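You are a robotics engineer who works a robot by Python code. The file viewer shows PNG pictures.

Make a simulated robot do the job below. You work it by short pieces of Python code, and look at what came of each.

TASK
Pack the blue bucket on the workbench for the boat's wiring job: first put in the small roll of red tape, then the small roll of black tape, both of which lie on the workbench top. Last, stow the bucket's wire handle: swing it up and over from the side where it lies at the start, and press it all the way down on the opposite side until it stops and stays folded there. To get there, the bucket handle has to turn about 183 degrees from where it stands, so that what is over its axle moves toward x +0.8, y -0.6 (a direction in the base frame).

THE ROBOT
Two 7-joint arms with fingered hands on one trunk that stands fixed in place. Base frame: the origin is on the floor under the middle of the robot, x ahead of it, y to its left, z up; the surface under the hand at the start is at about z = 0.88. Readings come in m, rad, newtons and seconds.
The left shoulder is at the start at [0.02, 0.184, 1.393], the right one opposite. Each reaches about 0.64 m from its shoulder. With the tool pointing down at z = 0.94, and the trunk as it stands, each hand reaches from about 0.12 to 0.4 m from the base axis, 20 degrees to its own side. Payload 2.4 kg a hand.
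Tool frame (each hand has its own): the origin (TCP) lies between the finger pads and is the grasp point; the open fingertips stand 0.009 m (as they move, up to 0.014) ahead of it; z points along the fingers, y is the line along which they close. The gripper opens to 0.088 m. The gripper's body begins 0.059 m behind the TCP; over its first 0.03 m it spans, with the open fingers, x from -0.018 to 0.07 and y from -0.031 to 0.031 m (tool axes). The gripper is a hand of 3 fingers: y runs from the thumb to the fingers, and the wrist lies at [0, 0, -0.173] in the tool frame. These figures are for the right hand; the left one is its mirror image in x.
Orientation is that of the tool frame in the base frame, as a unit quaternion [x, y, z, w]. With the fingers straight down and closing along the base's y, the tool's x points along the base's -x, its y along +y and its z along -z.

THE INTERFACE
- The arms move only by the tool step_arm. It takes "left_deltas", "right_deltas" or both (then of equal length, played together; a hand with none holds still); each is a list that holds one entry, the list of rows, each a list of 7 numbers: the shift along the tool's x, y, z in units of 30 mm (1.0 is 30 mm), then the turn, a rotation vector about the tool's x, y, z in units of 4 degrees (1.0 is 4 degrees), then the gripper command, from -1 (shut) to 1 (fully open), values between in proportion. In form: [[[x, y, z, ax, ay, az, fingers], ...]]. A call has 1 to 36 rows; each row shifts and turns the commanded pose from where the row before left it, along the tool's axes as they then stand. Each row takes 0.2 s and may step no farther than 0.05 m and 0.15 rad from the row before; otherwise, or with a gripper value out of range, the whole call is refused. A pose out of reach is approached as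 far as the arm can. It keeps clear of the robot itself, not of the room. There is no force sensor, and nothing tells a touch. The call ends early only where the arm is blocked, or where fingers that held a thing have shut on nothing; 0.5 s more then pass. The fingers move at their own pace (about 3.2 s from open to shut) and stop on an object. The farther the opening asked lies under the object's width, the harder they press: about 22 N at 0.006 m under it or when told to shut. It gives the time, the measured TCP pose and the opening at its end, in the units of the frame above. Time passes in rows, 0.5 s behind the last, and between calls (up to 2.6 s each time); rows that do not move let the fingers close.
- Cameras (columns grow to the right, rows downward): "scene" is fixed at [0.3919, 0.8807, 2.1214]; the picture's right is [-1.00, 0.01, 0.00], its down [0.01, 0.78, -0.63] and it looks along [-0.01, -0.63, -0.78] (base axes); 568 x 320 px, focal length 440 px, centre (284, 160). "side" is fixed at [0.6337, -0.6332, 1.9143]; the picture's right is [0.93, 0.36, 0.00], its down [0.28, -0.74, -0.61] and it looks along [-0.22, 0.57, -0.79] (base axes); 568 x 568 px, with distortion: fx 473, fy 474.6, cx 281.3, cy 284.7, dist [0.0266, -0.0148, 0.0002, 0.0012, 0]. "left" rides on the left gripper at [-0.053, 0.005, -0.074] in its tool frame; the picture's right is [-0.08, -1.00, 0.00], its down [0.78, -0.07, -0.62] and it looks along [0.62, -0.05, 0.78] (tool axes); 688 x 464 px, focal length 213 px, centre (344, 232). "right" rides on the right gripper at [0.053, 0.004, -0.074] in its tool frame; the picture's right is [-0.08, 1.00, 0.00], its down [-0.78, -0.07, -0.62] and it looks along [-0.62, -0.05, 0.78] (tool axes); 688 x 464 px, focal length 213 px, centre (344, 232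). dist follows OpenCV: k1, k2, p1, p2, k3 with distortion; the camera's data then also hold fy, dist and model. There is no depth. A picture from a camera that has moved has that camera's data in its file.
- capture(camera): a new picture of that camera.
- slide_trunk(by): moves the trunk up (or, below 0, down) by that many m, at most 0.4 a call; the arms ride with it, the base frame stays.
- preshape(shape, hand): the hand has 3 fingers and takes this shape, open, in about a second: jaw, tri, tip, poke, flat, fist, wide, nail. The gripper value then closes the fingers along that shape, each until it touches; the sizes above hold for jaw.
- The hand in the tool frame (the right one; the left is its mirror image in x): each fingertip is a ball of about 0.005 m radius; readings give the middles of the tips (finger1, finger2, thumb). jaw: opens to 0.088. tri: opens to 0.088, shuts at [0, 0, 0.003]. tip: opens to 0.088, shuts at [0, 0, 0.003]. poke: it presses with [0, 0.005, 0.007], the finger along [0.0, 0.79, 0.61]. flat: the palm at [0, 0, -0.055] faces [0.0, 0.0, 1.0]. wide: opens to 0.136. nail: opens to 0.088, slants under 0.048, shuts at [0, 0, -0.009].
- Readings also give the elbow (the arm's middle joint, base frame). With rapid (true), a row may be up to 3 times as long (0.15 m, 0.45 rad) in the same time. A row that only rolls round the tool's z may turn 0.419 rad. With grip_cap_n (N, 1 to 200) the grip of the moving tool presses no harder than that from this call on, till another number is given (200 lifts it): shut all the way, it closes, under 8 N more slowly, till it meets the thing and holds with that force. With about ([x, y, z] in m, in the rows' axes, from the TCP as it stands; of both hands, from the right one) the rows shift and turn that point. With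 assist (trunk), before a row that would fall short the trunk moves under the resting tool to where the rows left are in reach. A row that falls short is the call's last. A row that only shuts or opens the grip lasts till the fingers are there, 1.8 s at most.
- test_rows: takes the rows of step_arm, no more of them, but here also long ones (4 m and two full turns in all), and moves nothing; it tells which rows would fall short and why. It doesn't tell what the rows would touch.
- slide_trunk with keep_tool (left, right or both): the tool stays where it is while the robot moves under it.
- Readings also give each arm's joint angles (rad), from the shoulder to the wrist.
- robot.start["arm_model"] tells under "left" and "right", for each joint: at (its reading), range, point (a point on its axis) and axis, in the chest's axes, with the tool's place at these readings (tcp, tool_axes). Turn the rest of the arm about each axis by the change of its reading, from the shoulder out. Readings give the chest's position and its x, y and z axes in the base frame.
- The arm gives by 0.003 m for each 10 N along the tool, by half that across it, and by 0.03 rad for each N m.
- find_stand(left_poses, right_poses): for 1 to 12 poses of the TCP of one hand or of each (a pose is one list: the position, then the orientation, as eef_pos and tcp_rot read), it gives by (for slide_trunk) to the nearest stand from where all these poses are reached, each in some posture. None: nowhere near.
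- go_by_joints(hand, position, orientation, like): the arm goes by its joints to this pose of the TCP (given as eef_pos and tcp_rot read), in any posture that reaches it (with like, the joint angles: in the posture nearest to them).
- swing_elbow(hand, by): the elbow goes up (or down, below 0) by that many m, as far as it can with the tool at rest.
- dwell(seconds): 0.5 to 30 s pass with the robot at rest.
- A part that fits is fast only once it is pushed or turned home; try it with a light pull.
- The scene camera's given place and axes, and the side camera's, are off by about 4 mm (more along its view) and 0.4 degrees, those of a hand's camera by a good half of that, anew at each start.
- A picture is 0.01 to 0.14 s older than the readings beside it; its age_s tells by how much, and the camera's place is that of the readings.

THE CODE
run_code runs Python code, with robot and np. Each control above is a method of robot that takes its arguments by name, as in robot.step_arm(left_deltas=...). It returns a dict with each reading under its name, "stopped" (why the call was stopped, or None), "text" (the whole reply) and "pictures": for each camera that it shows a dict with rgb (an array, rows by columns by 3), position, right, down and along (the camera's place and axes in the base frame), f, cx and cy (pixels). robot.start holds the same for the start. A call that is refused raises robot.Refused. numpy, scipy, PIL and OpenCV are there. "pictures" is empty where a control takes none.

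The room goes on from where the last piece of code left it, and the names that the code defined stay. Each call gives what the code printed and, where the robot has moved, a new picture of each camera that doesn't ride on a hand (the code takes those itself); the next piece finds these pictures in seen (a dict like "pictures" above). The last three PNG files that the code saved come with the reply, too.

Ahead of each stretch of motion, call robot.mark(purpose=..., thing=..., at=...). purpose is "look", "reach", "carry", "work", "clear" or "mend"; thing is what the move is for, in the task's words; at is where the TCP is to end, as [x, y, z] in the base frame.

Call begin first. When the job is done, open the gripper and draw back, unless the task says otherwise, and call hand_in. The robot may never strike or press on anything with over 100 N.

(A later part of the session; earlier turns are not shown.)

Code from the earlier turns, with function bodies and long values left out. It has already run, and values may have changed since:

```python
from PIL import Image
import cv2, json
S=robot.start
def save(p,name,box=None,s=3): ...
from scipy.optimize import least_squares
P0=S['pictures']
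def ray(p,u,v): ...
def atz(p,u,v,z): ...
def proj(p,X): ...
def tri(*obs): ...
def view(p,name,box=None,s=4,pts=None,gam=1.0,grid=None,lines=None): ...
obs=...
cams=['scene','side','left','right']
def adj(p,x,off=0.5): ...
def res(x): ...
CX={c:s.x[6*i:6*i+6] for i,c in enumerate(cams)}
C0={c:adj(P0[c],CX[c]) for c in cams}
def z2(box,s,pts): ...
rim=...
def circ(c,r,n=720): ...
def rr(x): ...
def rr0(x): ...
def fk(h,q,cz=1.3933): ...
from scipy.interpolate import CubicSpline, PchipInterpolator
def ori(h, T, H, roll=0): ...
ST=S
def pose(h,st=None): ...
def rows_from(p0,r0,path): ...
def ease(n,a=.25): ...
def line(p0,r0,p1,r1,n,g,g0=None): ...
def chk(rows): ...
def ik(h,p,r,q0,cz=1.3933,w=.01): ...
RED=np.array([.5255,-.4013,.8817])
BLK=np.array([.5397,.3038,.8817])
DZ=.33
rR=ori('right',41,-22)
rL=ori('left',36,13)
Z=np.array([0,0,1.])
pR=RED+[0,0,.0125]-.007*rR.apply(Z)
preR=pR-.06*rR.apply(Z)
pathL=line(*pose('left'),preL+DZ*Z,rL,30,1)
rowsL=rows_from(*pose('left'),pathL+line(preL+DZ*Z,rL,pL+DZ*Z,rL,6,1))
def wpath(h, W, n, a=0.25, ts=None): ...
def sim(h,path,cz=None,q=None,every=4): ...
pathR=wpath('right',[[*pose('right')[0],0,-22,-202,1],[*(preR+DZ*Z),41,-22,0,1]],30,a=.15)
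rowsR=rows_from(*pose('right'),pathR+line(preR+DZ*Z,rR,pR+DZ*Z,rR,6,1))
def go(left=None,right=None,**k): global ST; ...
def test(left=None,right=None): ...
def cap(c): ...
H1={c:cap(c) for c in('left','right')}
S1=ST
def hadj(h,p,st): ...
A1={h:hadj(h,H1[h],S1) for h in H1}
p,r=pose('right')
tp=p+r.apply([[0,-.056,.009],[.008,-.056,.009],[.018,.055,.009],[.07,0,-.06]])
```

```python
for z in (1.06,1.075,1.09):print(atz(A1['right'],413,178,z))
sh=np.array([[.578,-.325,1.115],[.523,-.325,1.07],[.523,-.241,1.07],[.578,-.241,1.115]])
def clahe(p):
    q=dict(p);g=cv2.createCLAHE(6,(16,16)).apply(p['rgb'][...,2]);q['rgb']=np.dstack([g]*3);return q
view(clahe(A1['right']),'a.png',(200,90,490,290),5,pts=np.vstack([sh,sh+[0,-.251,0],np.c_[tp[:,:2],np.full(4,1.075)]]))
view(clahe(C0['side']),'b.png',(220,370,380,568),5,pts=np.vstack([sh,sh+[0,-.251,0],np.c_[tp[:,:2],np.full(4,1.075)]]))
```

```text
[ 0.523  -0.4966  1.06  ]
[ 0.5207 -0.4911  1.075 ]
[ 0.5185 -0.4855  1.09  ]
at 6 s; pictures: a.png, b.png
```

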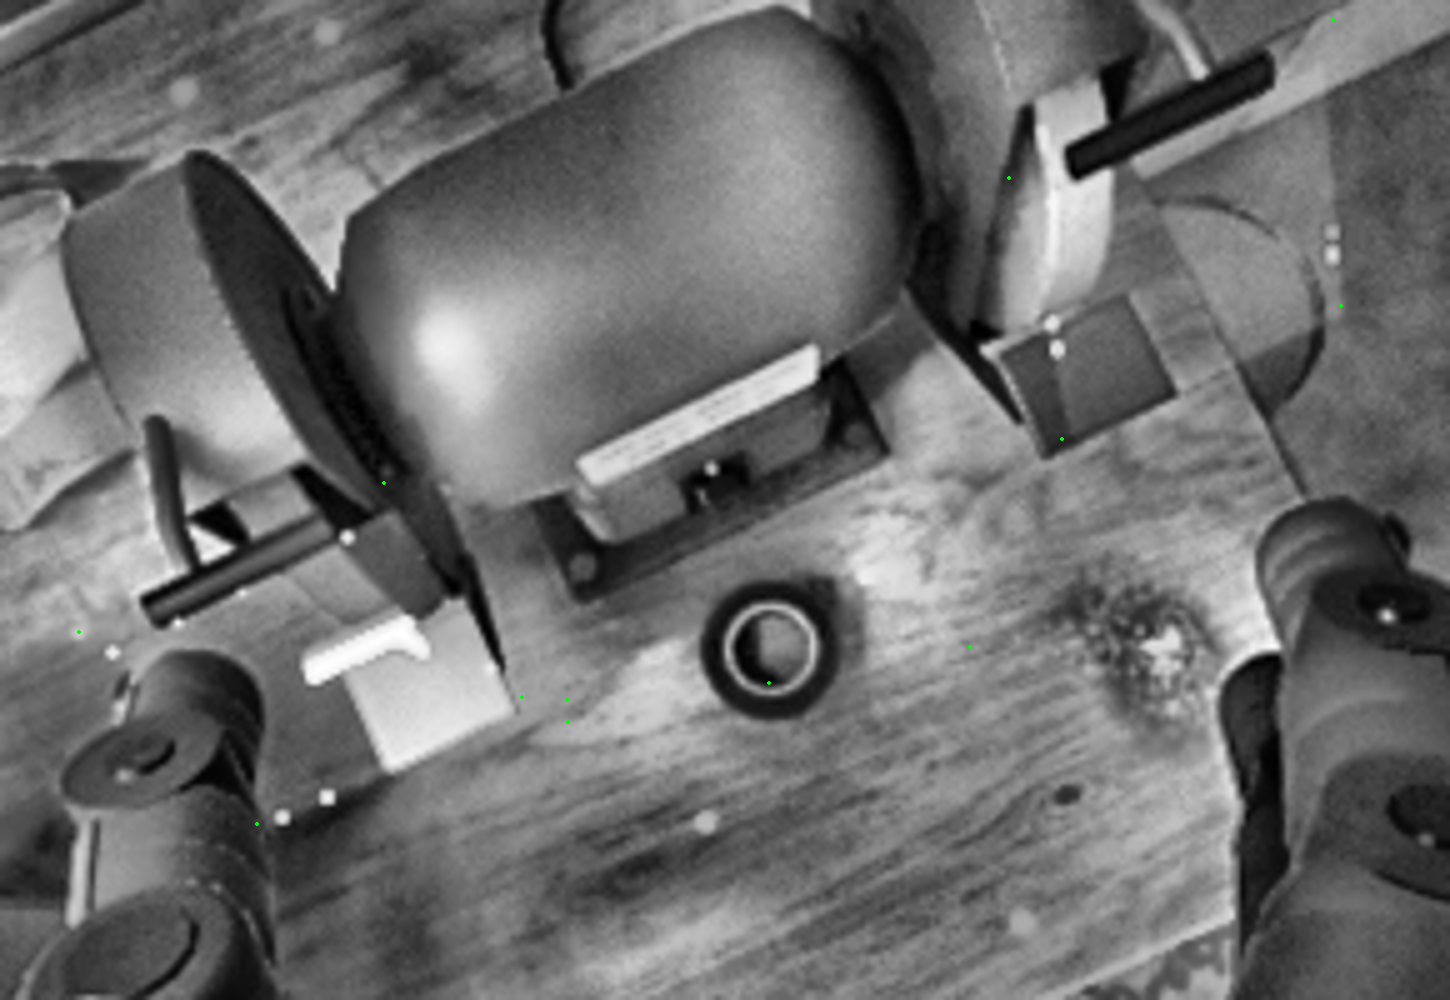

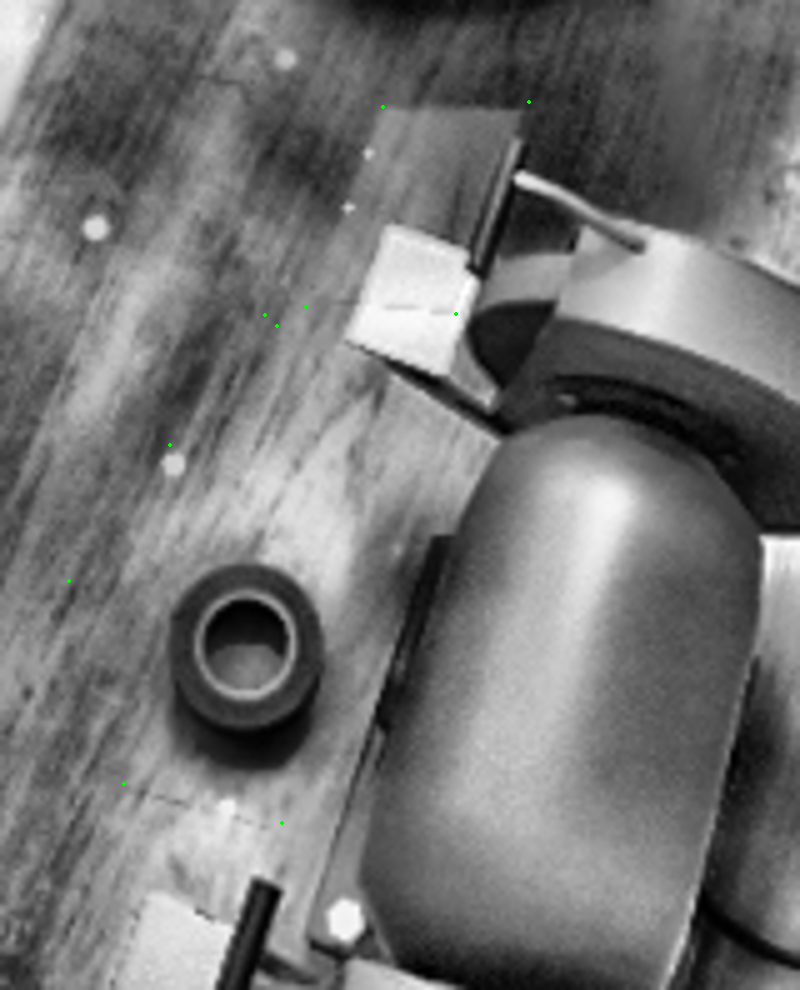

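```python
ST=robot.slide_trunk(by=-DZ);print(ST['text'])
S2=ST;H2={c:cap(c) for c in('left','right')};A2={h:hadj(h,H2[h],S2) for h in H2}
view(A2['left'],'a.png',None,2,pts=circ(BLK+.018*Z,.031,30));view(A2['right'],'b.png',None,2,gam=.7,pts=circ(RED+.018*Z,.031,30))
```

```text
time: 10.8
left_eef_pos: [0.5036, 0.2945, 0.9488]
left_tcp_rot: [-0.105, 0.945, 0.034, 0.307]
left_finger_gap: 0.0878
left_shape: jaw
left_fingertips: [[-0.0078, 0.0491, 0.0033], [0.0075, 0.0485, 0.0028], [0.0, -0.0497, 0.0031]]
left_joint angles: [2.117, 0.705, 0.716, 1.332, 1.623, 0.759, -0.719]
left_elbow: [0.2002, 0.3263, 1.1466]
right_eef_pos: [0.4856, -0.3843, 0.9455]
right_tcp_rot: [0.919, -0.177, 0.345, 0.067]
right_finger_gap: 0.0879
right_shape: jaw
right_fingertips: [[0.0081, 0.0492, 0.004], [-0.0079, 0.0491, 0.0038], [-0.0003, -0.0502, 0.0026]]
right_joint angles: [2.241, 0.185, -0.443, 1.346, 0.887, -0.262, 0.827]
right_elbow: [0.2157, -0.2373, 1.1856]
trunk travel left (down, up): [-0.276, 0.554]
chest position: [0.0003, 0.0002, 1.0632]
chest axes: [[1.0, 0.0, -0.0003], [0.0, 1.0, 0.0], [0.0003, 0.0, 1.0]]
at 11 s; pictures: scene, side, a.png, b.png
```

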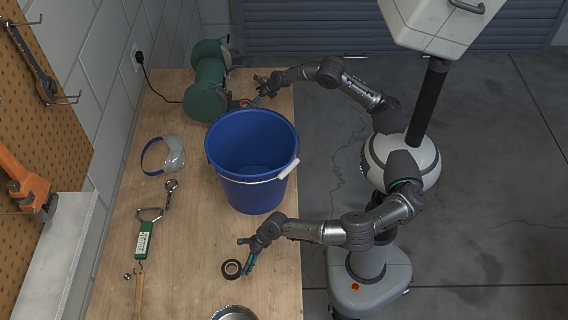

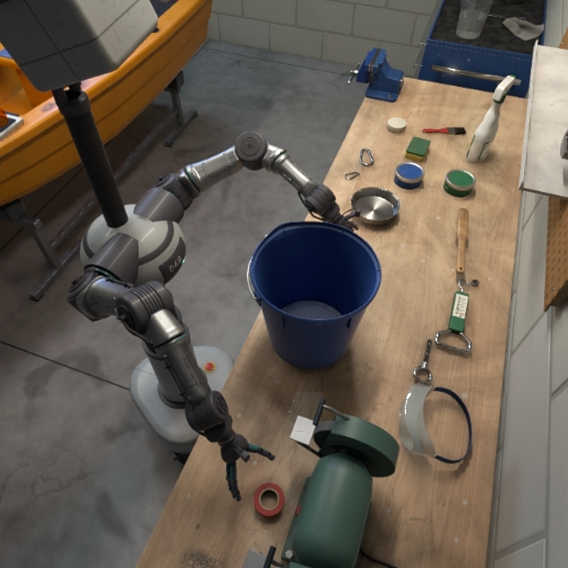

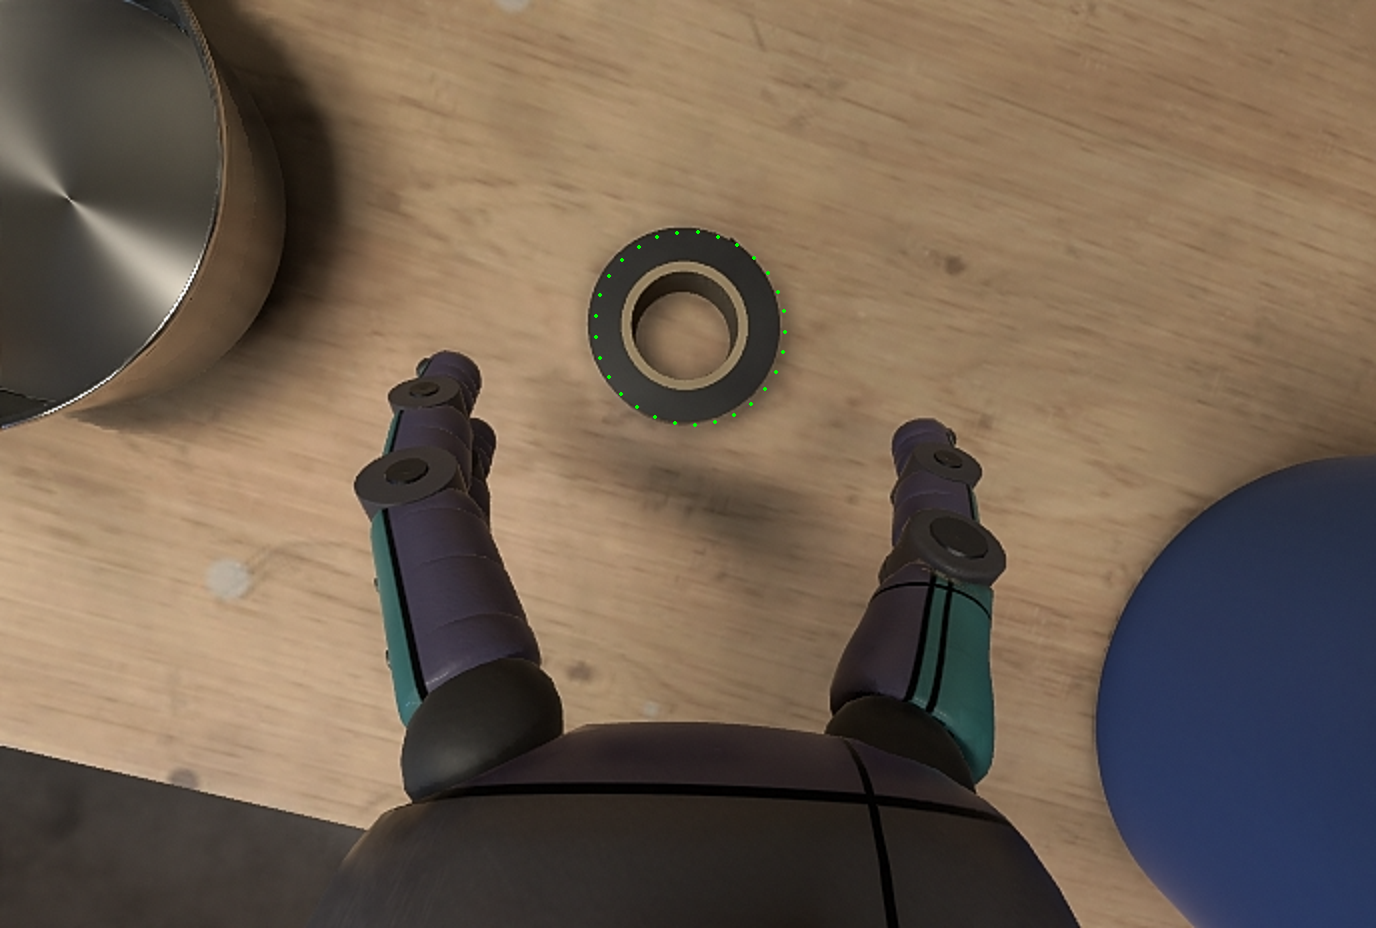

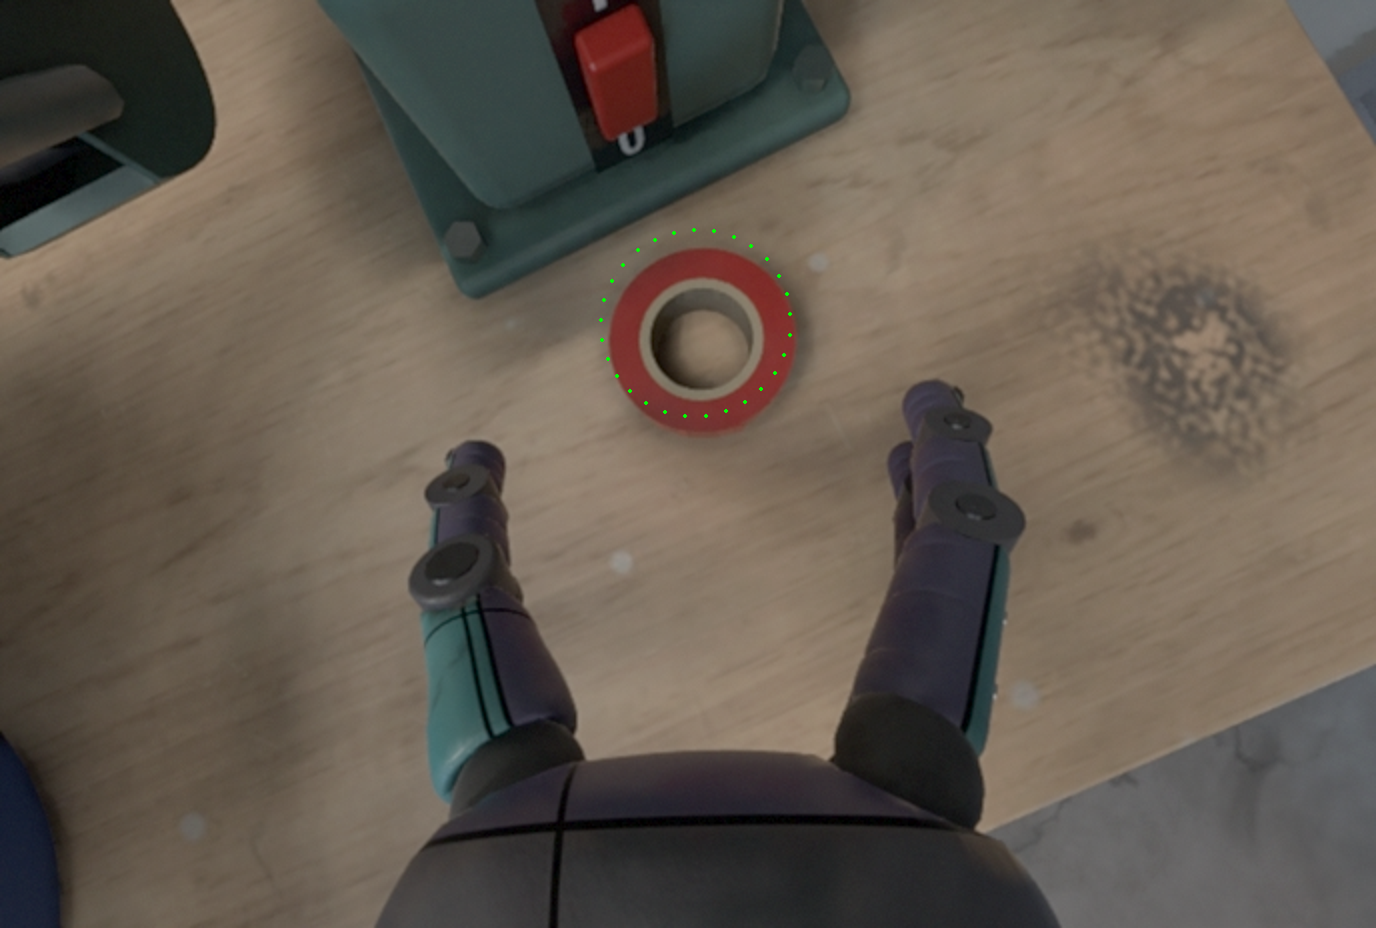

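```python
ims=[]
for h,boxes in(('right',[(205,205,275,275),(435,180,505,250)]),('left',[(185,165,255,235),(430,195,500,265)])):
    p,r=pose(h);tips=p+r.apply(ST[h+'_fingertips'])
    print(h,proj(A2[h],tips),proj(H2[h],tips),(tips-A2[h]['position'])@A2[h]['along'])
    for b in boxes:
        view(A2[h],'t.png',b,9,pts=tips,gam=.6,grid=10);ims.append(np.array(Image.open('t.png')))
import os;os.remove('t.png')
Image.fromarray(np.vstack([np.hstack(ims[:2]),np.hstack(ims[2:])])).save('a.png')
```

```text
right [[465.2127 189.6554]
 [455.5615 221.7029]
 [235.7154 223.801 ]] [[460.0028 188.5761]
 [451.0713 220.7473]
 [231.4851 223.7621]] [0.0867 0.0965 0.0962]
left [[229.6732 192.5194]
 [239.1037 223.7416]
 [458.3049 224.1541]] [[227.8301 192.6119]
 [237.3963 223.9154]
 [456.5254 224.5899]] [0.0861 0.0952 0.0958]
at 11 s; pictures: a.png
```

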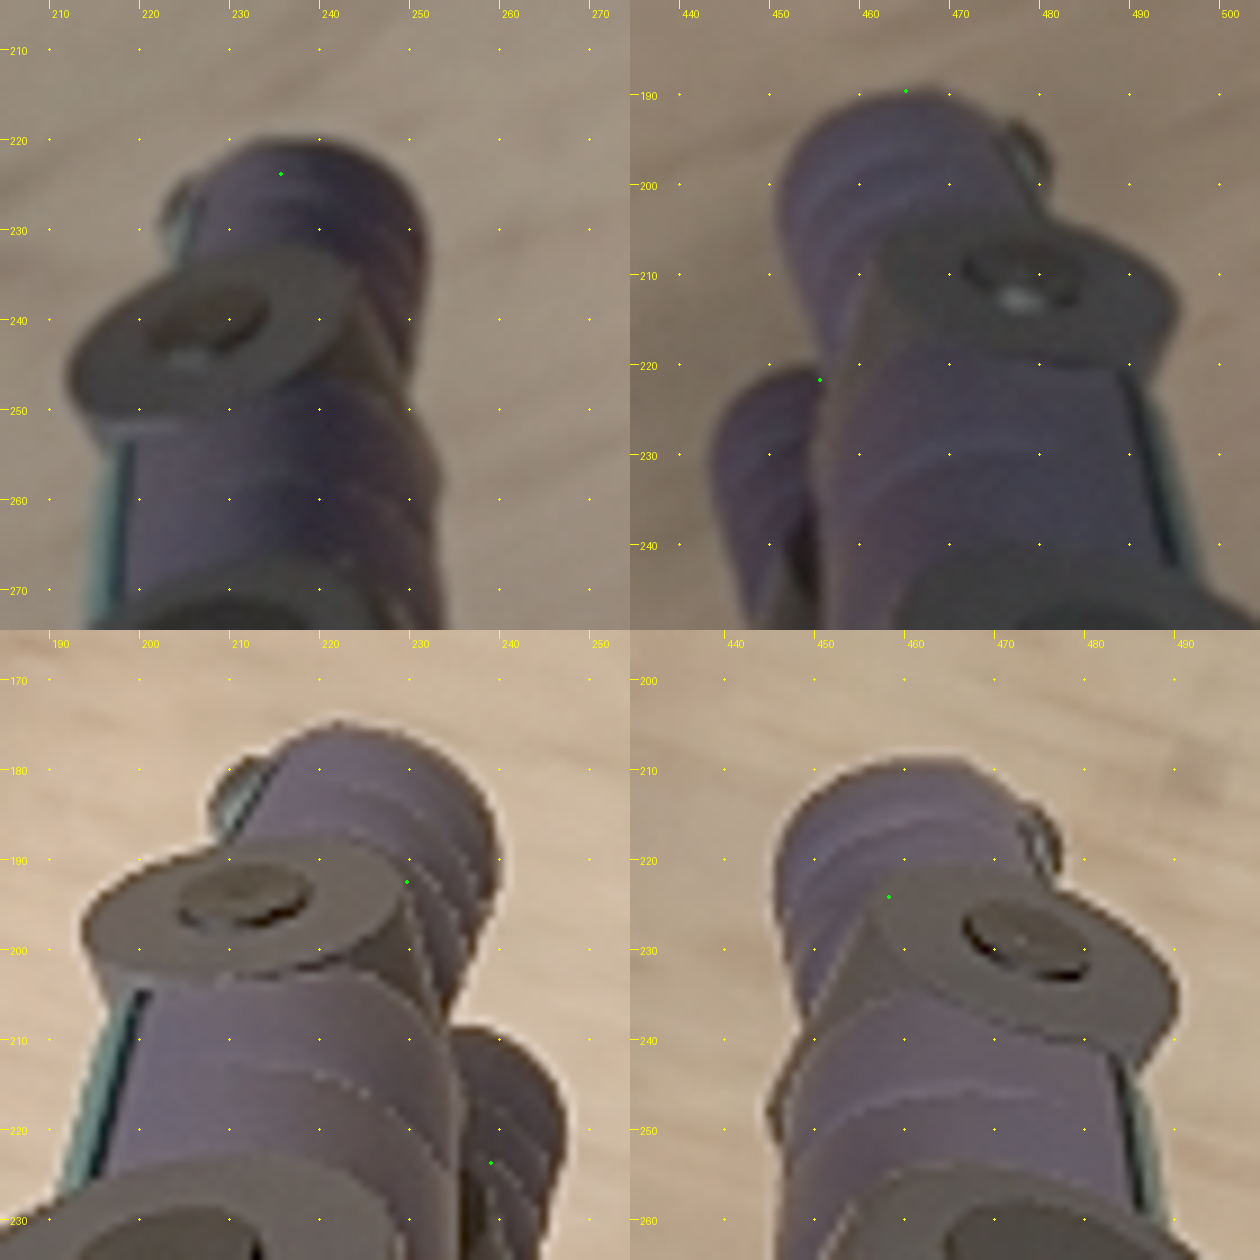

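```python
V={'scene':(P0['scene'],None,None),'side':(P0['side'],None,None),'left':(P0['left'],'left',S),'right':(P0['right'],'right',S),
 'l1':(H1['left'],'left',S1),'r1':(H1['right'],'right',S1),'l2':(H2['left'],'left',S2),'r2':(H2['right'],'right',S2)}
def add(v,s=2,**k):
    for n,(x,y) in k.items(): obs.setdefault(n,{})[v]=(x/s-.5,y/s-.5)
add('r1',A=(642,598),B=(682,509),C=(808,549),D=(827,497),red=(708.3,439.5),K=(745,411))
add('r2',A=(192,827),B=(622,562),C=(1024,694),D=(1081,531),red=(702,339.5),K=(819,263))
add('l1',F=(528,488),G=(512,551),H=(619,303),I=(669,257),J=(638,519),black=(672,409),L=(761,385))
add('l2',F=(228,578),G=(182,778),J=(581,671),black=(685,325),L=(953,265))
obs['K']['side']=(265,531);obs['L']['scene']=(215,244);obs['black']['scene']=(230.8,267.7)
TIP={'right':[(465.3,202.5),(456,231.8),(237.8,232.3)],'left':[(225.5,189),(234.5,220),(460,221.5)]}
TN={'right':np.array([[.0078,.049,.0034],[-.0078,.049,.0034],[0,-.05,.003]]),'left':np.array([[-.0078,.049,.0034],[.0078,.049,.0034],[0,-.05,.003]])}
OFFT={'red','rib','black'}
def hcam(h,p,st,m=None,n=np.zeros(6)):
    m=MX[h] if m is None else m
    r=pose(h,st)[1]
    return adj(p,np.r_[r.apply(m[:3]),r.apply(m[3:])]+n)
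def BA():
    global MX,CC,PT,ZT
    keys=list(obs);hv=[v for v in V if V[v][1]]
    X0=np.array([tri(*[(V[c][0],u,v) for c,(u,v) in obs[k].items()])[0] for k in keys])
    n0=25+6*len(hv)
    def cs(x):
        M={c:x[6*i:6*i+6] for i,c in enumerate(cams)}
        C={c:adj(P0[c],M[c]) for c in('scene','side')}
        for i,v in enumerate(hv):
            p,h,st=V[v];C[v]=hcam(h,p,st,M[h],x[25+6*i:31+6*i])
        return M,C
    def res(x):
        M,C=cs(x);r=[]
        for i,c in enumerate(cams):
            f=1 if i<2 else .6
            r+=list(M[c][:3]/(.004*f))+list(M[c][3:]/(.007*f))
        r+=list(x[25:n0]/np.tile([.0005]*3+[.002]*3,len(hv)))
        for h in TIP:
            p,rr=pose(h,S2);r+=list((proj(hcam(h,H2[h],S2,M[h]),p+rr.apply(TN[h]))-TIP[h]).ravel()/1.5)
        for k,Xi in zip(keys,x[n0:].reshape(-1,3)):
            for c,uv in obs[k].items(): r+=list((proj(C[c],Xi)[0]-uv)/.5)
            if k not in OFFT: r.append((Xi[2]-x[24])/.0003)
        return np.array(r)
    s=least_squares(res,np.r_[np.zeros(24),.88,np.zeros(6*len(hv)),X0.ravel()],x_scale=.001)
    MX,CC=cs(s.x);PT=dict(zip(keys,s.x[n0:].reshape(-1,3)));ZT=s.x[24]
    print(s.cost,len(s.fun),MX,ZT,{k:PT[k] for k in OFFT})
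BA()
for k,v in(('red','r2'),('black','l2')):
    u,w=obs[k][v];print(k,atz(hcam(V[v][1],V[v][0],S2),u,w,PT[k][2]))
print(np.linalg.norm(atz(CC['r2'],304,170,PT['red'][2])-atz(CC['r2'],398,170,PT['red'][2])),np.linalg.norm(atz(CC['l2'],293.5,162,PT['black'][2])-atz(CC['l2'],390,162,PT['black'][2])))
```

```text
5410.711131544386 215 {'scene': array([ 0.0037, -0.0131, -0.0078, -0.0025,  0.003 ,  0.0017]), 'side': array([ 0.0016,  0.0017, -0.0067,  0.0128, -0.0049, -0.0028]), 'left': array([-0.0015, -0.0015, -0.005 , -0.0015, -0.0037, -0.0069]), 'right': array([-0.0042, -0.003 ,  0.0038,  0.0131,  0.0216, -0.044 ])} 0.8963291110572754 {'rib': array([0.3779, 0.0912, 1.1374]), 'red': array([ 0.5227, -0.4036,  0.888 ]), 'black': array([0.5388, 0.3019, 0.911 ])}
red [ 0.5232 -0.4025  0.888 ]
black [0.5381 0.303  0.911 ]
0.062069757241216744 0.06130620289917603
at 11 s; pictures: none, as the robot has not moved
```

```python
del obs['A']['r2']
BA()
for k,v in(('red','r2'),('black','l2')):
    u,w=obs[k][v];print(k,atz(hcam(V[v][1],V[v][0],S2),u,w,PT[k][2]))
print(np.linalg.norm(atz(CC['r2'],304,170,PT['red'][2])-atz(CC['r2'],398,170,PT['red'][2])),np.linalg.norm(atz(CC['l2'],293.5,162,PT['black'][2])-atz(CC['l2'],390,162,PT['black'][2])))
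```

```text
17.973728358858384 213 {'scene': array([ 0.0002,  0.002 ,  0.0019, -0.0008,  0.0001, -0.006 ]), 'side': array([-0.0003,  0.0039,  0.0008,  0.0031, -0.0021, -0.0048]), 'left': array([ 0.0022, -0.0002,  0.0009, -0.0021,  0.0003,  0.001 ]), 'right': array([ 0.0044, -0.0026,  0.0026,  0.0012, -0.0028, -0.0037])} 0.8791014953081827 {'rib': array([0.3706, 0.0941, 1.1299]), 'red': array([ 0.5242, -0.4022,  0.8971]), 'black': array([0.5393, 0.3048, 0.897 ])}
red [ 0.5241 -0.4027  0.8971]
black [0.5396 0.3051 0.897 ]
0.06276151582177907 0.06299484254790531
at 11 s; pictures: none, as the robot has not moved
```

```python
RED=np.array([.5241,-.4026,.8797]);BLK=np.array([.5395,.305,.8797])
pR=RED+[0,0,.0118]-.0075*rR.apply(Z);pL=BLK+[0,0,.0113]-.0075*rL.apply(Z)
a=line(*pose('left'),pL,rL,7,.8,1);b=line(*pose('right'),pR,rR,7,.8,1)
test(a,b);print(pL,pR)
robot.mark(purpose='reach',thing='small roll of red tape (right hand) and small roll of black tape (left hand)',at=[float(v) for v in pR])
t=robot.test_rows(left_deltas=[rows_from(*pose('left'),a)],right_deltas=[rows_from(*pose('right'),b)])
if 'every row' in t['text']:
    go(a,b)
    print(pose('left')[0]-pL,pose('right')[0]-pR)
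    S3=ST;H3={c:cap(c) for c in('left','right')};A3={h:hcam(h,H3[h],S3) for h in H3}
    view(A3['left'],'a.png',None,1.5,pts=circ(BLK+.018*Z,.0315,30));view(A3['right'],'b.png',None,1.5,gam=.7,pts=circ(RED+.018*Z,.0315,30))
```

```text
[(np.float64(0.0116), np.float64(0.001)), (np.float64(0.0116), np.float64(0.001))] every row is in reach
left fingertips at the last pose, as now bent (base frame): [[0.531, 0.354, 0.898], [0.518, 0.351, 0.889], [0.547, 0.256, 0.894]]
right fingertips at the last pose, as now bent (base frame): [[0.508, -0.449, 0.899], [0.497, -0.445, 0.889], [0.539, -0.355, 0.895]]
[0.5352 0.304  0.8971] [ 0.5195 -0.4008  0.8972]
None 
 time: 12.6
left_eef_pos: [0.5346, 0.3046, 0.8956]
left_tcp_rot: [-0.109, 0.945, 0.035, 0.307]
left_finger_gap: 0.0782
left_shape: jaw
left_fingertips: [[-0.0084, 0.0457, 0.0045], [0.0076, 0.045, 0.0039], [-0.0002, -0.0457, 0.0024]]
left_joint angles: [1.859, 0.602, 0.78, 1.025, 1.707, 0.661, -0.859]
left_elbow: [0.2232, 0.3047, 1.1035]
right_eef_pos: [0.5185, -0.4011, 0.8973]
right_tcp_rot: [0.919, -0.177, 0.345, 0.067]
right_finger_gap: 0.0779
right_shape: jaw
right_fingertips: [[0.0079, 0.044, 0.0036], [-0.0084, 0.044, 0.0037], [0.0005, -0.0445, 0.0025]]
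right_joint angles: [1.939, 0.23, -0.469, 0.979, 0.894, -0.347, 0.944]
right_elbow: [0.242, -0.2511, 1.1212]
left joints allow a turn about the tool's z of: [2.094, -4.363]
right joints allow a turn about the tool's z of: [2.094, -5.236]
trunk travel left (down, up): [-0.276, 0.554]
chest position: [0.0003, 0.0002, 1.0632]
chest axes: [[1.0, 0.0, -0.0003], [0.0, 1.0, 0.0], [0.0003, 0.0, 1.0]]
[-0.0006  0.0006 -0.0015] [-0.001  -0.0003  0.0001]
at 13 s; pictures: scene, side, a.png, b.png
```

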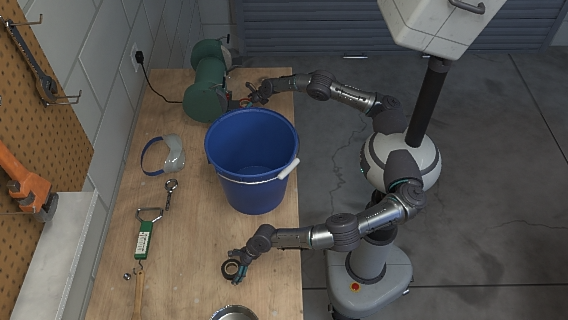

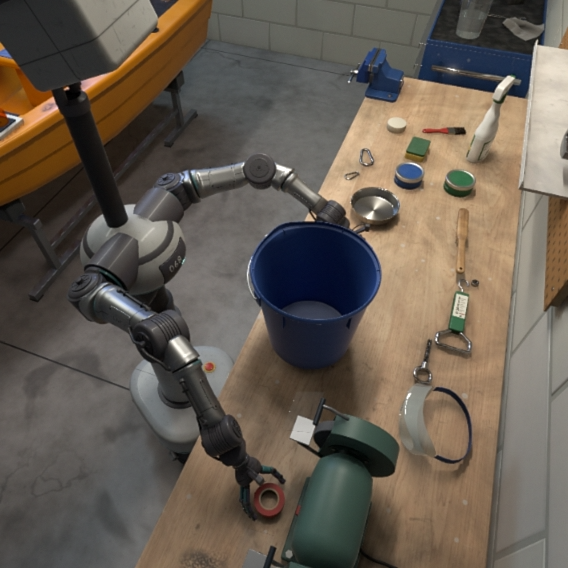

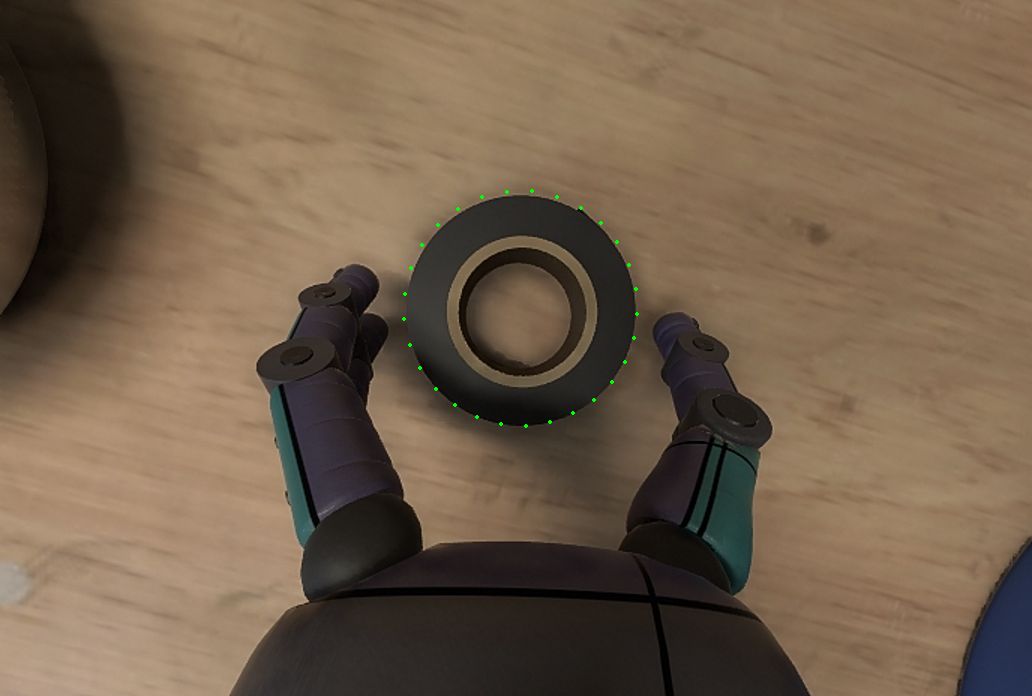

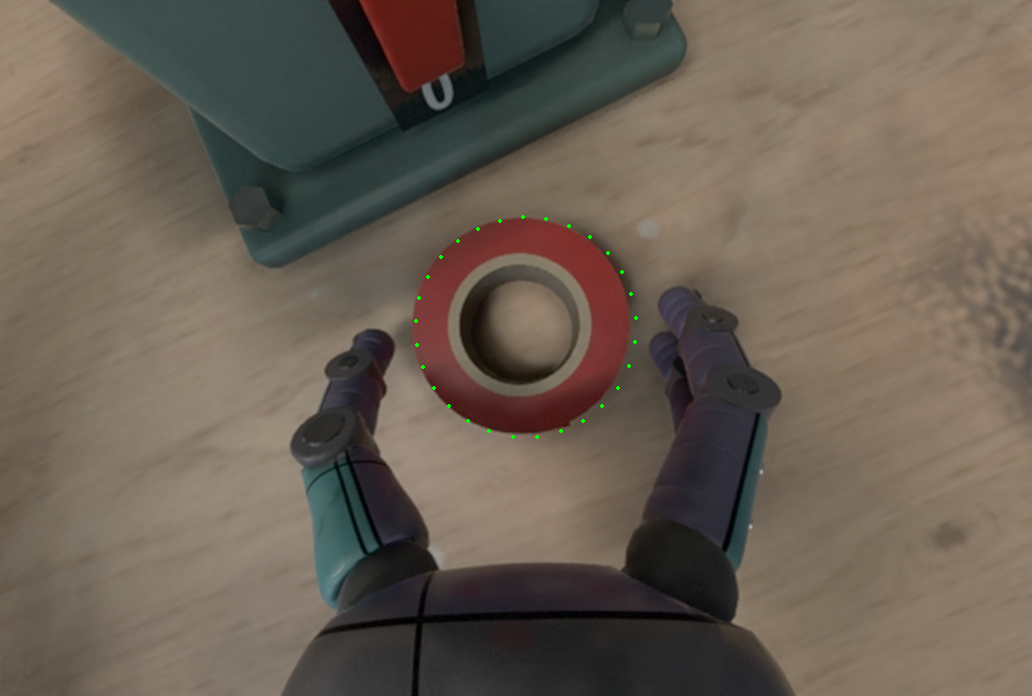

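```python
pR=RED+[0,0,.0115]-.0035*rR.apply(Z);pL=BLK+[0,0,.0112]-.0035*rL.apply(Z)
a=line(*pose('left'),pL,rL,2,.66,.8)+[(pL,rL,-1)];b=line(*pose('right'),pR,rR,2,.66,.8)+[(pR,rR,-1)]
go(a,b,grip_cap_n=10)
print(pose('left')[0]-pL,pose('right')[0]-pR)
S4=ST;H4={c:cap(c) for c in('left','right')};A4={h:hcam(h,H4[h],S4) for h in H4}
view(A4['left'],'a.png',None,1.5,pts=circ(BLK+.018*Z,.0315,30));view(A4['right'],'b.png',None,1.5,gam=.7,pts=circ(RED+.018*Z,.0315,30))
```

```text
None 
 time: 14.2
left_eef_pos: [0.536, 0.3045, 0.8932]
left_tcp_rot: [-0.109, 0.945, 0.036, 0.307]
left_finger_gap: 0.0606
left_shape: jaw
left_fingertips: [[-0.0081, 0.0346, 0.004], [0.0074, 0.0354, 0.0042], [0.0, -0.0312, 0.0031]]
left_joint angles: [1.841, 0.592, 0.787, 0.997, 1.717, 0.661, -0.876]
left_elbow: [0.2277, 0.3025, 1.1027]
right_eef_pos: [0.5222, -0.4023, 0.8941]
right_tcp_rot: [0.92, -0.18, 0.34, 0.07]
right_finger_gap: 0.0598
right_shape: jaw
right_fingertips: [[0.0078, 0.0329, 0.0039], [-0.0081, 0.0349, 0.004], [0.0001, -0.0329, 0.0027]]
right_joint angles: [1.892, 0.218, -0.511, 0.913, 0.887, -0.387, 1.009]
right_elbow: [0.2447, -0.2471, 1.113]
left joints allow a turn about the tool's z of: [2.094, -4.363]
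right joints allow a turn about the tool's z of: [2.094, -5.236]
trunk travel left (down, up): [-0.276, 0.554]
chest position: [0.0001, 0.0002, 1.0632]
chest axes: [[1.0, 0.0, -0.0001], [0.0, 1.0, 0.0], [0.0001, 0.0, 1.0]]
[-0.0015 -0.     -0.0005] [ 0.0002 -0.0006  0.0003]
at 14 s; pictures: scene, side, a.png, b.png
```

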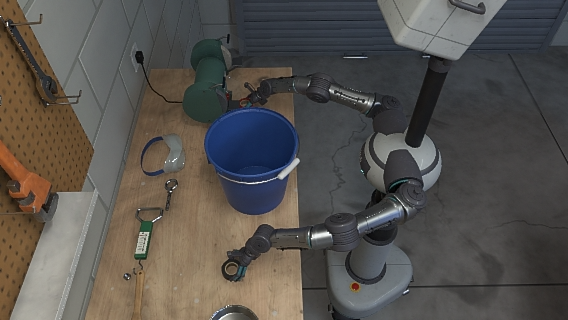

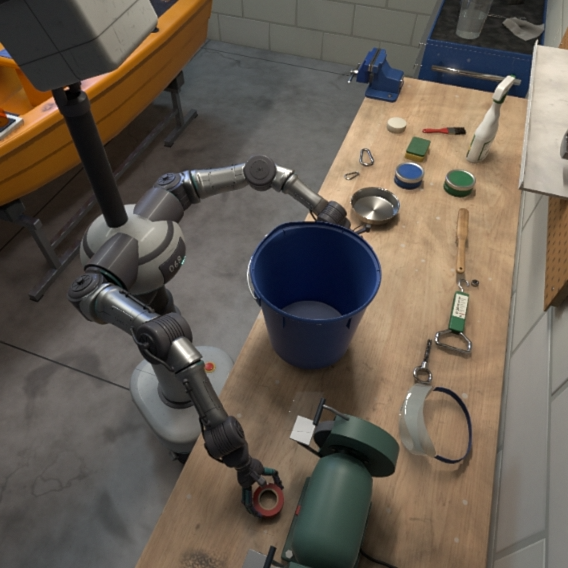

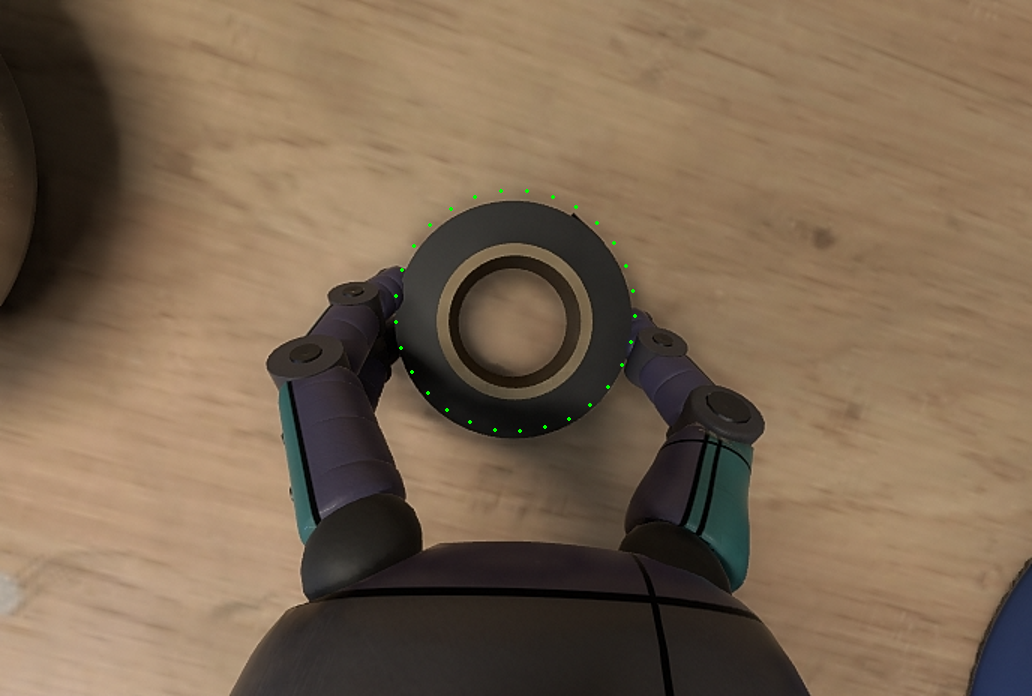

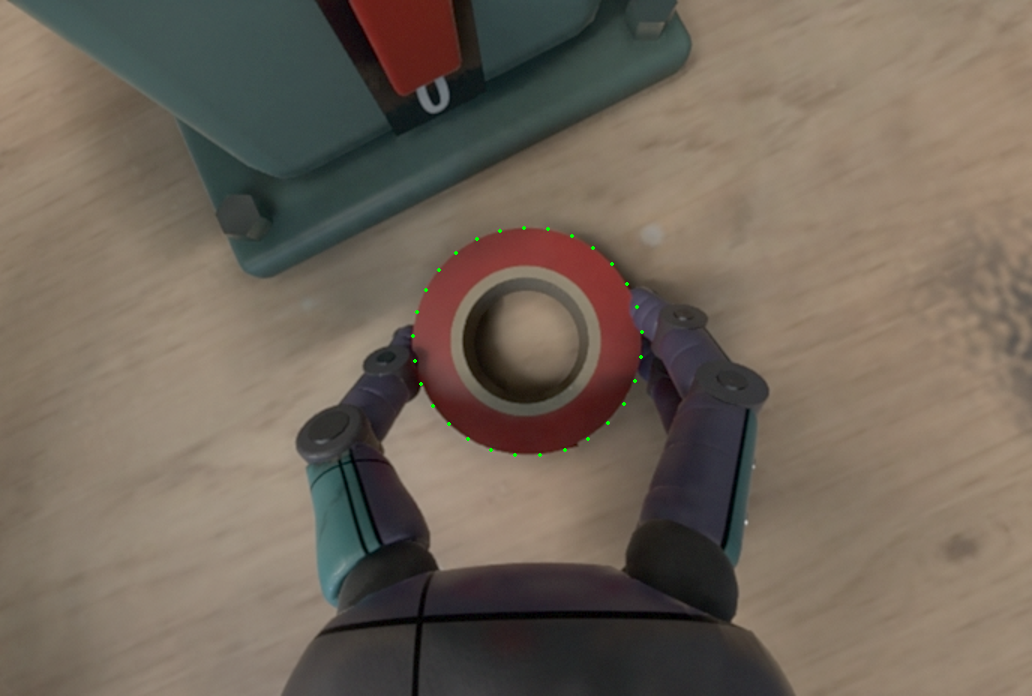

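```python
C0={c:CC[c] for c in cams}
rim['l1']=[(x/2-.5,y/2-.5) for x,y in[(1160,388),(1260,413),(1340,490),(1150,869),(1260,842),(1345,755)]]
rim['r1']=[(x/2-.5,y/2-.5) for x,y in[(100,539),(30,553),(170,547)]]
s=least_squares(lambda x:np.array([np.linalg.norm(atz(CC[c],u,v,x[2])[:2]-x[:2])-x[3] for c,pts in rim.items() for u,v in pts]),[.48,0,1.14,.14]);print(s.x,np.abs(s.fun).max())
BC=s.x[:2].copy()
print([round(float(np.linalg.norm(atz(CC[c],u,v,.886)[:2]-BC)),4) for c,u,v in[('right',437,130),('right',395,175),('right',420,165.5),('right',367,160),('left',402,56),('left',450,19),('side',310,300),('scene',255,165.5)]])
print([round(float(np.linalg.norm(atz(CC[c],u,v,1.122)[:2]-BC)),4) for c,u,v in[('left',430,76.5),('left',500,40),('l1',666,300),('l1',570,418),('side',310,227),('scene',255,111.5)]])
def spheres(h,q,cz,tape=True,gap=.08):
    P,M,pts,ax=fk(h,q,cz);sx=1 if h=='right' else -1;o=[]
    for t in np.linspace(0,1,6):o.append([*(pts[1]+t*(pts[3]-pts[1])),.055])
    for t in np.linspace(0,1,4):o.append([*(pts[3]+t*(pts[4]-pts[3])),.05-.012*t])
    for t in np.linspace(0,1,12):o.append([*(pts[4]+t*(pts[5]-pts[4])),.038-.006*t])
    for t in(-.02,.02):o.append([*(pts[5]+t*ax[5]),.034])
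    T=[(0,0,z,.032) for z in np.linspace(-.16,-.075,6)]+[(sx*.06,0,-.076,.015),(sx*.05,0,-.1,.01),(sx*.035,0,-.08,.012),(-sx*.03,0,-.09,.022)]
    for z in np.linspace(-.045,0,5):T+=[(0,-gap/2-.008,z,.011),(.008,gap/2+.008,z,.011),(-.008,gap/2+.008,z,.011)]
    if tape:T.append((0,0,.005,.034))
    for x,y,z,r in T:o.append([*(P+M@[x,y,z]),r])
    return np.array(o)
def bclear(sp):
    rho=np.linalg.norm(sp[:,:2]-BC,axis=1);X=np.c_[rho,sp[:,2]];d=np.full(len(sp),9.)
    prof=np.array([(0,.886),(.092,.886),(.124,1.122),(.132,1.141),(.140,1.141),(.148,1.12)])
    for a,b in zip(prof[:-1],prof[1:]):
        t=np.clip((X-a)@(b-a)/((b-a)@(b-a)),0,1);d=np.minimum(d,np.linalg.norm(X-a-t[:,None]*(b-a),axis=1))
    d=d-sp[:,3];return d.min(),int(d.argmin())
for h in('right','left'):
  sh=np.array([.02,-.184 if h=='right' else .184]);dv=BC-sh;L=np.linalg.norm(dv);dv/=L;H=np.degrees(np.arctan2(dv[1],dv[0]));print(h,L,H)
  for cz in(1.25,1.3,1.35):
    for dw in(.41,.42,.43):
      for T in(10,):
        for wz in(1.16,1.175):
            r=ori(h,T,H);p=np.r_[sh+dv*dw,wz]+.173*r.apply(Z)
            q,e1,e2=ik(h,p,r,np.array(ST[h+'_joint angles']),cz)
            print(cz,dw,T,wz,p,round(q[3],2),round(e1,4),np.round(bclear(spheres(h,q,cz)),4))
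```

```text
[0.4745 0.0059 1.1409 0.139 ] 0.006910012024500811
[0.1006, 0.1009, 0.1025, 0.1001, 0.1009, 0.1001, 0.1016, 0.0976]
[0.1315, 0.1262, 0.1433, 0.14, 0.1407, 0.1328]
right 0.49258678660936694 22.673418236327137
1.25 0.41 10 1.16 [ 0.426  -0.0144  0.9896] 1.1 0.0 [-0.0025 33.    ]
1.25 0.41 10 1.175 [ 0.426  -0.0144  1.0046] 1.13 0.0 [-0.0005 33.    ]
1.25 0.42 10 1.16 [ 0.4353 -0.0105  0.9896] 1.0 0.0 [ 0.0074 33.    ]
1.25 0.42 10 1.175 [ 0.4353 -0.0105  1.0046] 1.03 0.0 [ 0.0094 33.    ]
1.25 0.43 10 1.16 [ 0.4445 -0.0067  0.9896] 0.88 0.0 [ 0.0173 33.    ]
1.25 0.43 10 1.175 [ 0.4445 -0.0067  1.0046] 0.91 0.0 [ 0.0193 33.    ]
1.3 0.41 10 1.16 [ 0.426  -0.0144  0.9896] 0.95 0.0 [-0.0025 33.    ]
1.3 0.41 10 1.175 [ 0.426  -0.0144  1.0046] 1.01 0.0 [-0.0005 33.    ]
1.3 0.42 10 1.16 [ 0.4353 -0.0105  0.9896] 0.83 0.0 [ 0.0074 33.    ]
1.3 0.42 10 1.175 [ 0.4353 -0.0105  1.0046] 0.89 0.0 [ 0.0094 33.    ]
1.3 0.43 10 1.16 [ 0.4445 -0.0067  0.9896] 0.67 0.0 [ 0.0173 33.    ]
1.3 0.43 10 1.175 [ 0.4445 -0.0067  1.0046] 0.75 0.0 [ 0.0193 33.    ]
1.35 0.41 10 1.16 [ 0.426  -0.0144  0.9896] 0.67 0.0 [-0.0026 33.    ]
1.35 0.41 10 1.175 [ 0.426  -0.0144  1.0046] 0.78 0.0 [-0.0005 33.    ]
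1.35 0.42 10 1.16 [ 0.4353 -0.0105  0.9896] 0.43 0.0 [ 0.0073 33.    ]
1.35 0.42 10 1.175 [ 0.4353 -0.0105  1.0046] 0.61 0.0 [ 0.0094 33.    ]
1.35 0.43 10 1.16 [ 0.4445 -0.0067  0.9896] 0.23 0.0023 [ 0.0126 33.    ]
1.35 0.43 10 1.175 [ 0.4445 -0.0067  1.0046] 0.23 0.0003 [ 0.0187 33.    ]
left 0.48817318118635605 -21.399441629623695
1.25 0.41 10 1.16 [0.4297 0.0234 0.9896] 1.1 0.0 [ 0.0018 33.    ]
1.25 0.41 10 1.175 [0.4297 0.0234 1.0046] 1.13 0.0 [ 0.0038 33.    ]
1.25 0.42 10 1.16 [0.439  0.0198 0.9896] 1.0 0.0 [ 0.0117 33.    ]
1.25 0.42 10 1.175 [0.439  0.0198 1.0046] 1.03 0.0 [ 0.0137 33.    ]
1.25 0.43 10 1.16 [0.4483 0.0161 0.9896] 0.87 0.0 [ 0.0148 16.    ]
1.25 0.43 10 1.175 [0.4483 0.0161 1.0046] 0.91 0.0 [ 0.0236 33.    ]
1.3 0.41 10 1.16 [0.4297 0.0234 0.9896] 0.95 0.0 [ 0.0018 33.    ]
1.3 0.41 10 1.175 [0.4297 0.0234 1.0046] 1.01 0.0 [ 0.0038 33.    ]
1.3 0.42 10 1.16 [0.439  0.0198 0.9896] 0.82 0.0 [ 0.0117 33.    ]
1.3 0.42 10 1.175 [0.439  0.0198 1.0046] 0.89 0.0 [ 0.0137 33.    ]
1.3 0.43 10 1.16 [0.4483 0.0161 0.9896] 0.66 0.0 [ 0.0172 17.    ]
1.3 0.43 10 1.175 [0.4483 0.0161 1.0046] 0.74 0.0 [ 0.0236 33.    ]
1.35 0.41 10 1.16 [0.4297 0.0234 0.9896] 0.67 0.0 [ 0.0018 33.    ]
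1.35 0.41 10 1.175 [0.4297 0.0234 1.0046] 0.78 0.0 [ 0.0038 33.    ]
1.35 0.42 10 1.16 [0.439  0.0198 0.9896] 0.43 0.0001 [ 0.0116 33.    ]
1.35 0.42 10 1.175 [0.439  0.0198 1.0046] 0.6 0.0 [ 0.0137 33.    ]
1.35 0.43 10 1.16 [0.4483 0.0161 0.9896] 0.23 0.0023 [ 0.0131 17.    ]
1.35 0.43 10 1.175 [0.4483 0.0161 1.0046] 0.27 0.0004 [ 0.0228 33.    ]
at 14 s; pictures: none, as the robot has not moved
```

```python
robot.mark(purpose='carry',thing='small roll of red tape',at=[.462,-.025,.99])
uR=pR+[-.025,.005,.06];uL=pL+[-.02,-.005,.06]
go(line(*pose('left'),uL,rL,7,-1),line(*pose('right'),uR,rR,7,-1))
if ST['stopped'] is None and min(ST['left_finger_gap'],ST['right_finger_gap'])>.055:
    ST=robot.slide_trunk(by=.237);print(ST['text'])
S5=ST;H5={c:cap(c) for c in('left','right')};A5={h:hcam(h,H5[h],S5) for h in H5}
ov=np.vstack([circ([*BC,1.14],.139,73),circ([*BC,1.118],.1455,73)[10:47]])
view(A5['left'],'a.png',None,2,pts=ov);view(A5['right'],'b.png',None,2,gam=.7,pts=ov)
```

```text
None 
 time: 16.0
left_eef_pos: [0.5199, 0.2991, 0.956]
left_tcp_rot: [-0.109, 0.945, 0.034, 0.307]
left_finger_gap: 0.0574
left_shape: jaw
left_fingertips: [[-0.0072, 0.0334, 0.0038], [0.009, 0.0352, 0.0043], [0.0, -0.0312, 0.0031]]
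left_joint angles: [2.056, 0.663, 0.775, 1.182, 1.698, 0.791, -0.831]
left_elbow: [0.2079, 0.3154, 1.1419]
right_eef_pos: [0.4965, -0.3955, 0.9534]
right_tcp_rot: [0.92, -0.179, 0.343, 0.063]
right_finger_gap: 0.056
right_shape: jaw
right_fingertips: [[0.0078, 0.0329, 0.0039], [-0.0079, 0.0347, 0.0029], [0.0001, -0.0329, 0.0027]]
right_joint angles: [2.183, 0.19, -0.504, 1.208, 0.859, -0.372, 0.906]
right_elbow: [0.2225, -0.2438, 1.1792]
left joints allow a turn about the tool's z of: [2.094, -4.363]
right joints allow a turn about the tool's z of: [2.269, -5.236]
trunk travel left (down, up): [-0.276, 0.554]
chest position: [0.0004, 0.0002, 1.0632]
chest axes: [[1.0, 0.0, -0.0004], [0.0, 1.0, 0.0], [0.0004, 0.0, 1.0]]
time: 19.4
left_eef_pos: [0.5186, 0.299, 1.1914]
left_tcp_rot: [-0.109, 0.945, 0.034, 0.307]
left_finger_gap: 0.0574
left_shape: jaw
left_fingertips: [[-0.0072, 0.0334, 0.0038], [0.0081, 0.0362, 0.0039], [0.0, -0.0312, 0.0031]]
left_joint angles: [2.054, 0.665, 0.775, 1.185, 1.693, 0.789, -0.827]
left_elbow: [0.204, 0.3175, 1.3744]
right_eef_pos: [0.4973, -0.3958, 1.1884]
right_tcp_rot: [0.92, -0.179, 0.343, 0.063]
right_finger_gap: 0.056
right_shape: jaw
right_fingertips: [[0.0078, 0.0329, 0.0039], [-0.0079, 0.0347, 0.0029], [0.0001, -0.0329, 0.0027]]
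right_joint angles: [2.178, 0.188, -0.506, 1.206, 0.867, -0.372, 0.902]
right_elbow: [0.2206, -0.2422, 1.4148]
trunk travel left (down, up): [-0.513, 0.317]
chest position: [-0.0007, -0.0014, 1.3001]
chest axes: [[1.0, 0.0, -0.0004], [0.0, 1.0, 0.0], [0.0004, 0.0, 1.0]]
at 19 s; pictures: scene, side, a.png, b.png
```

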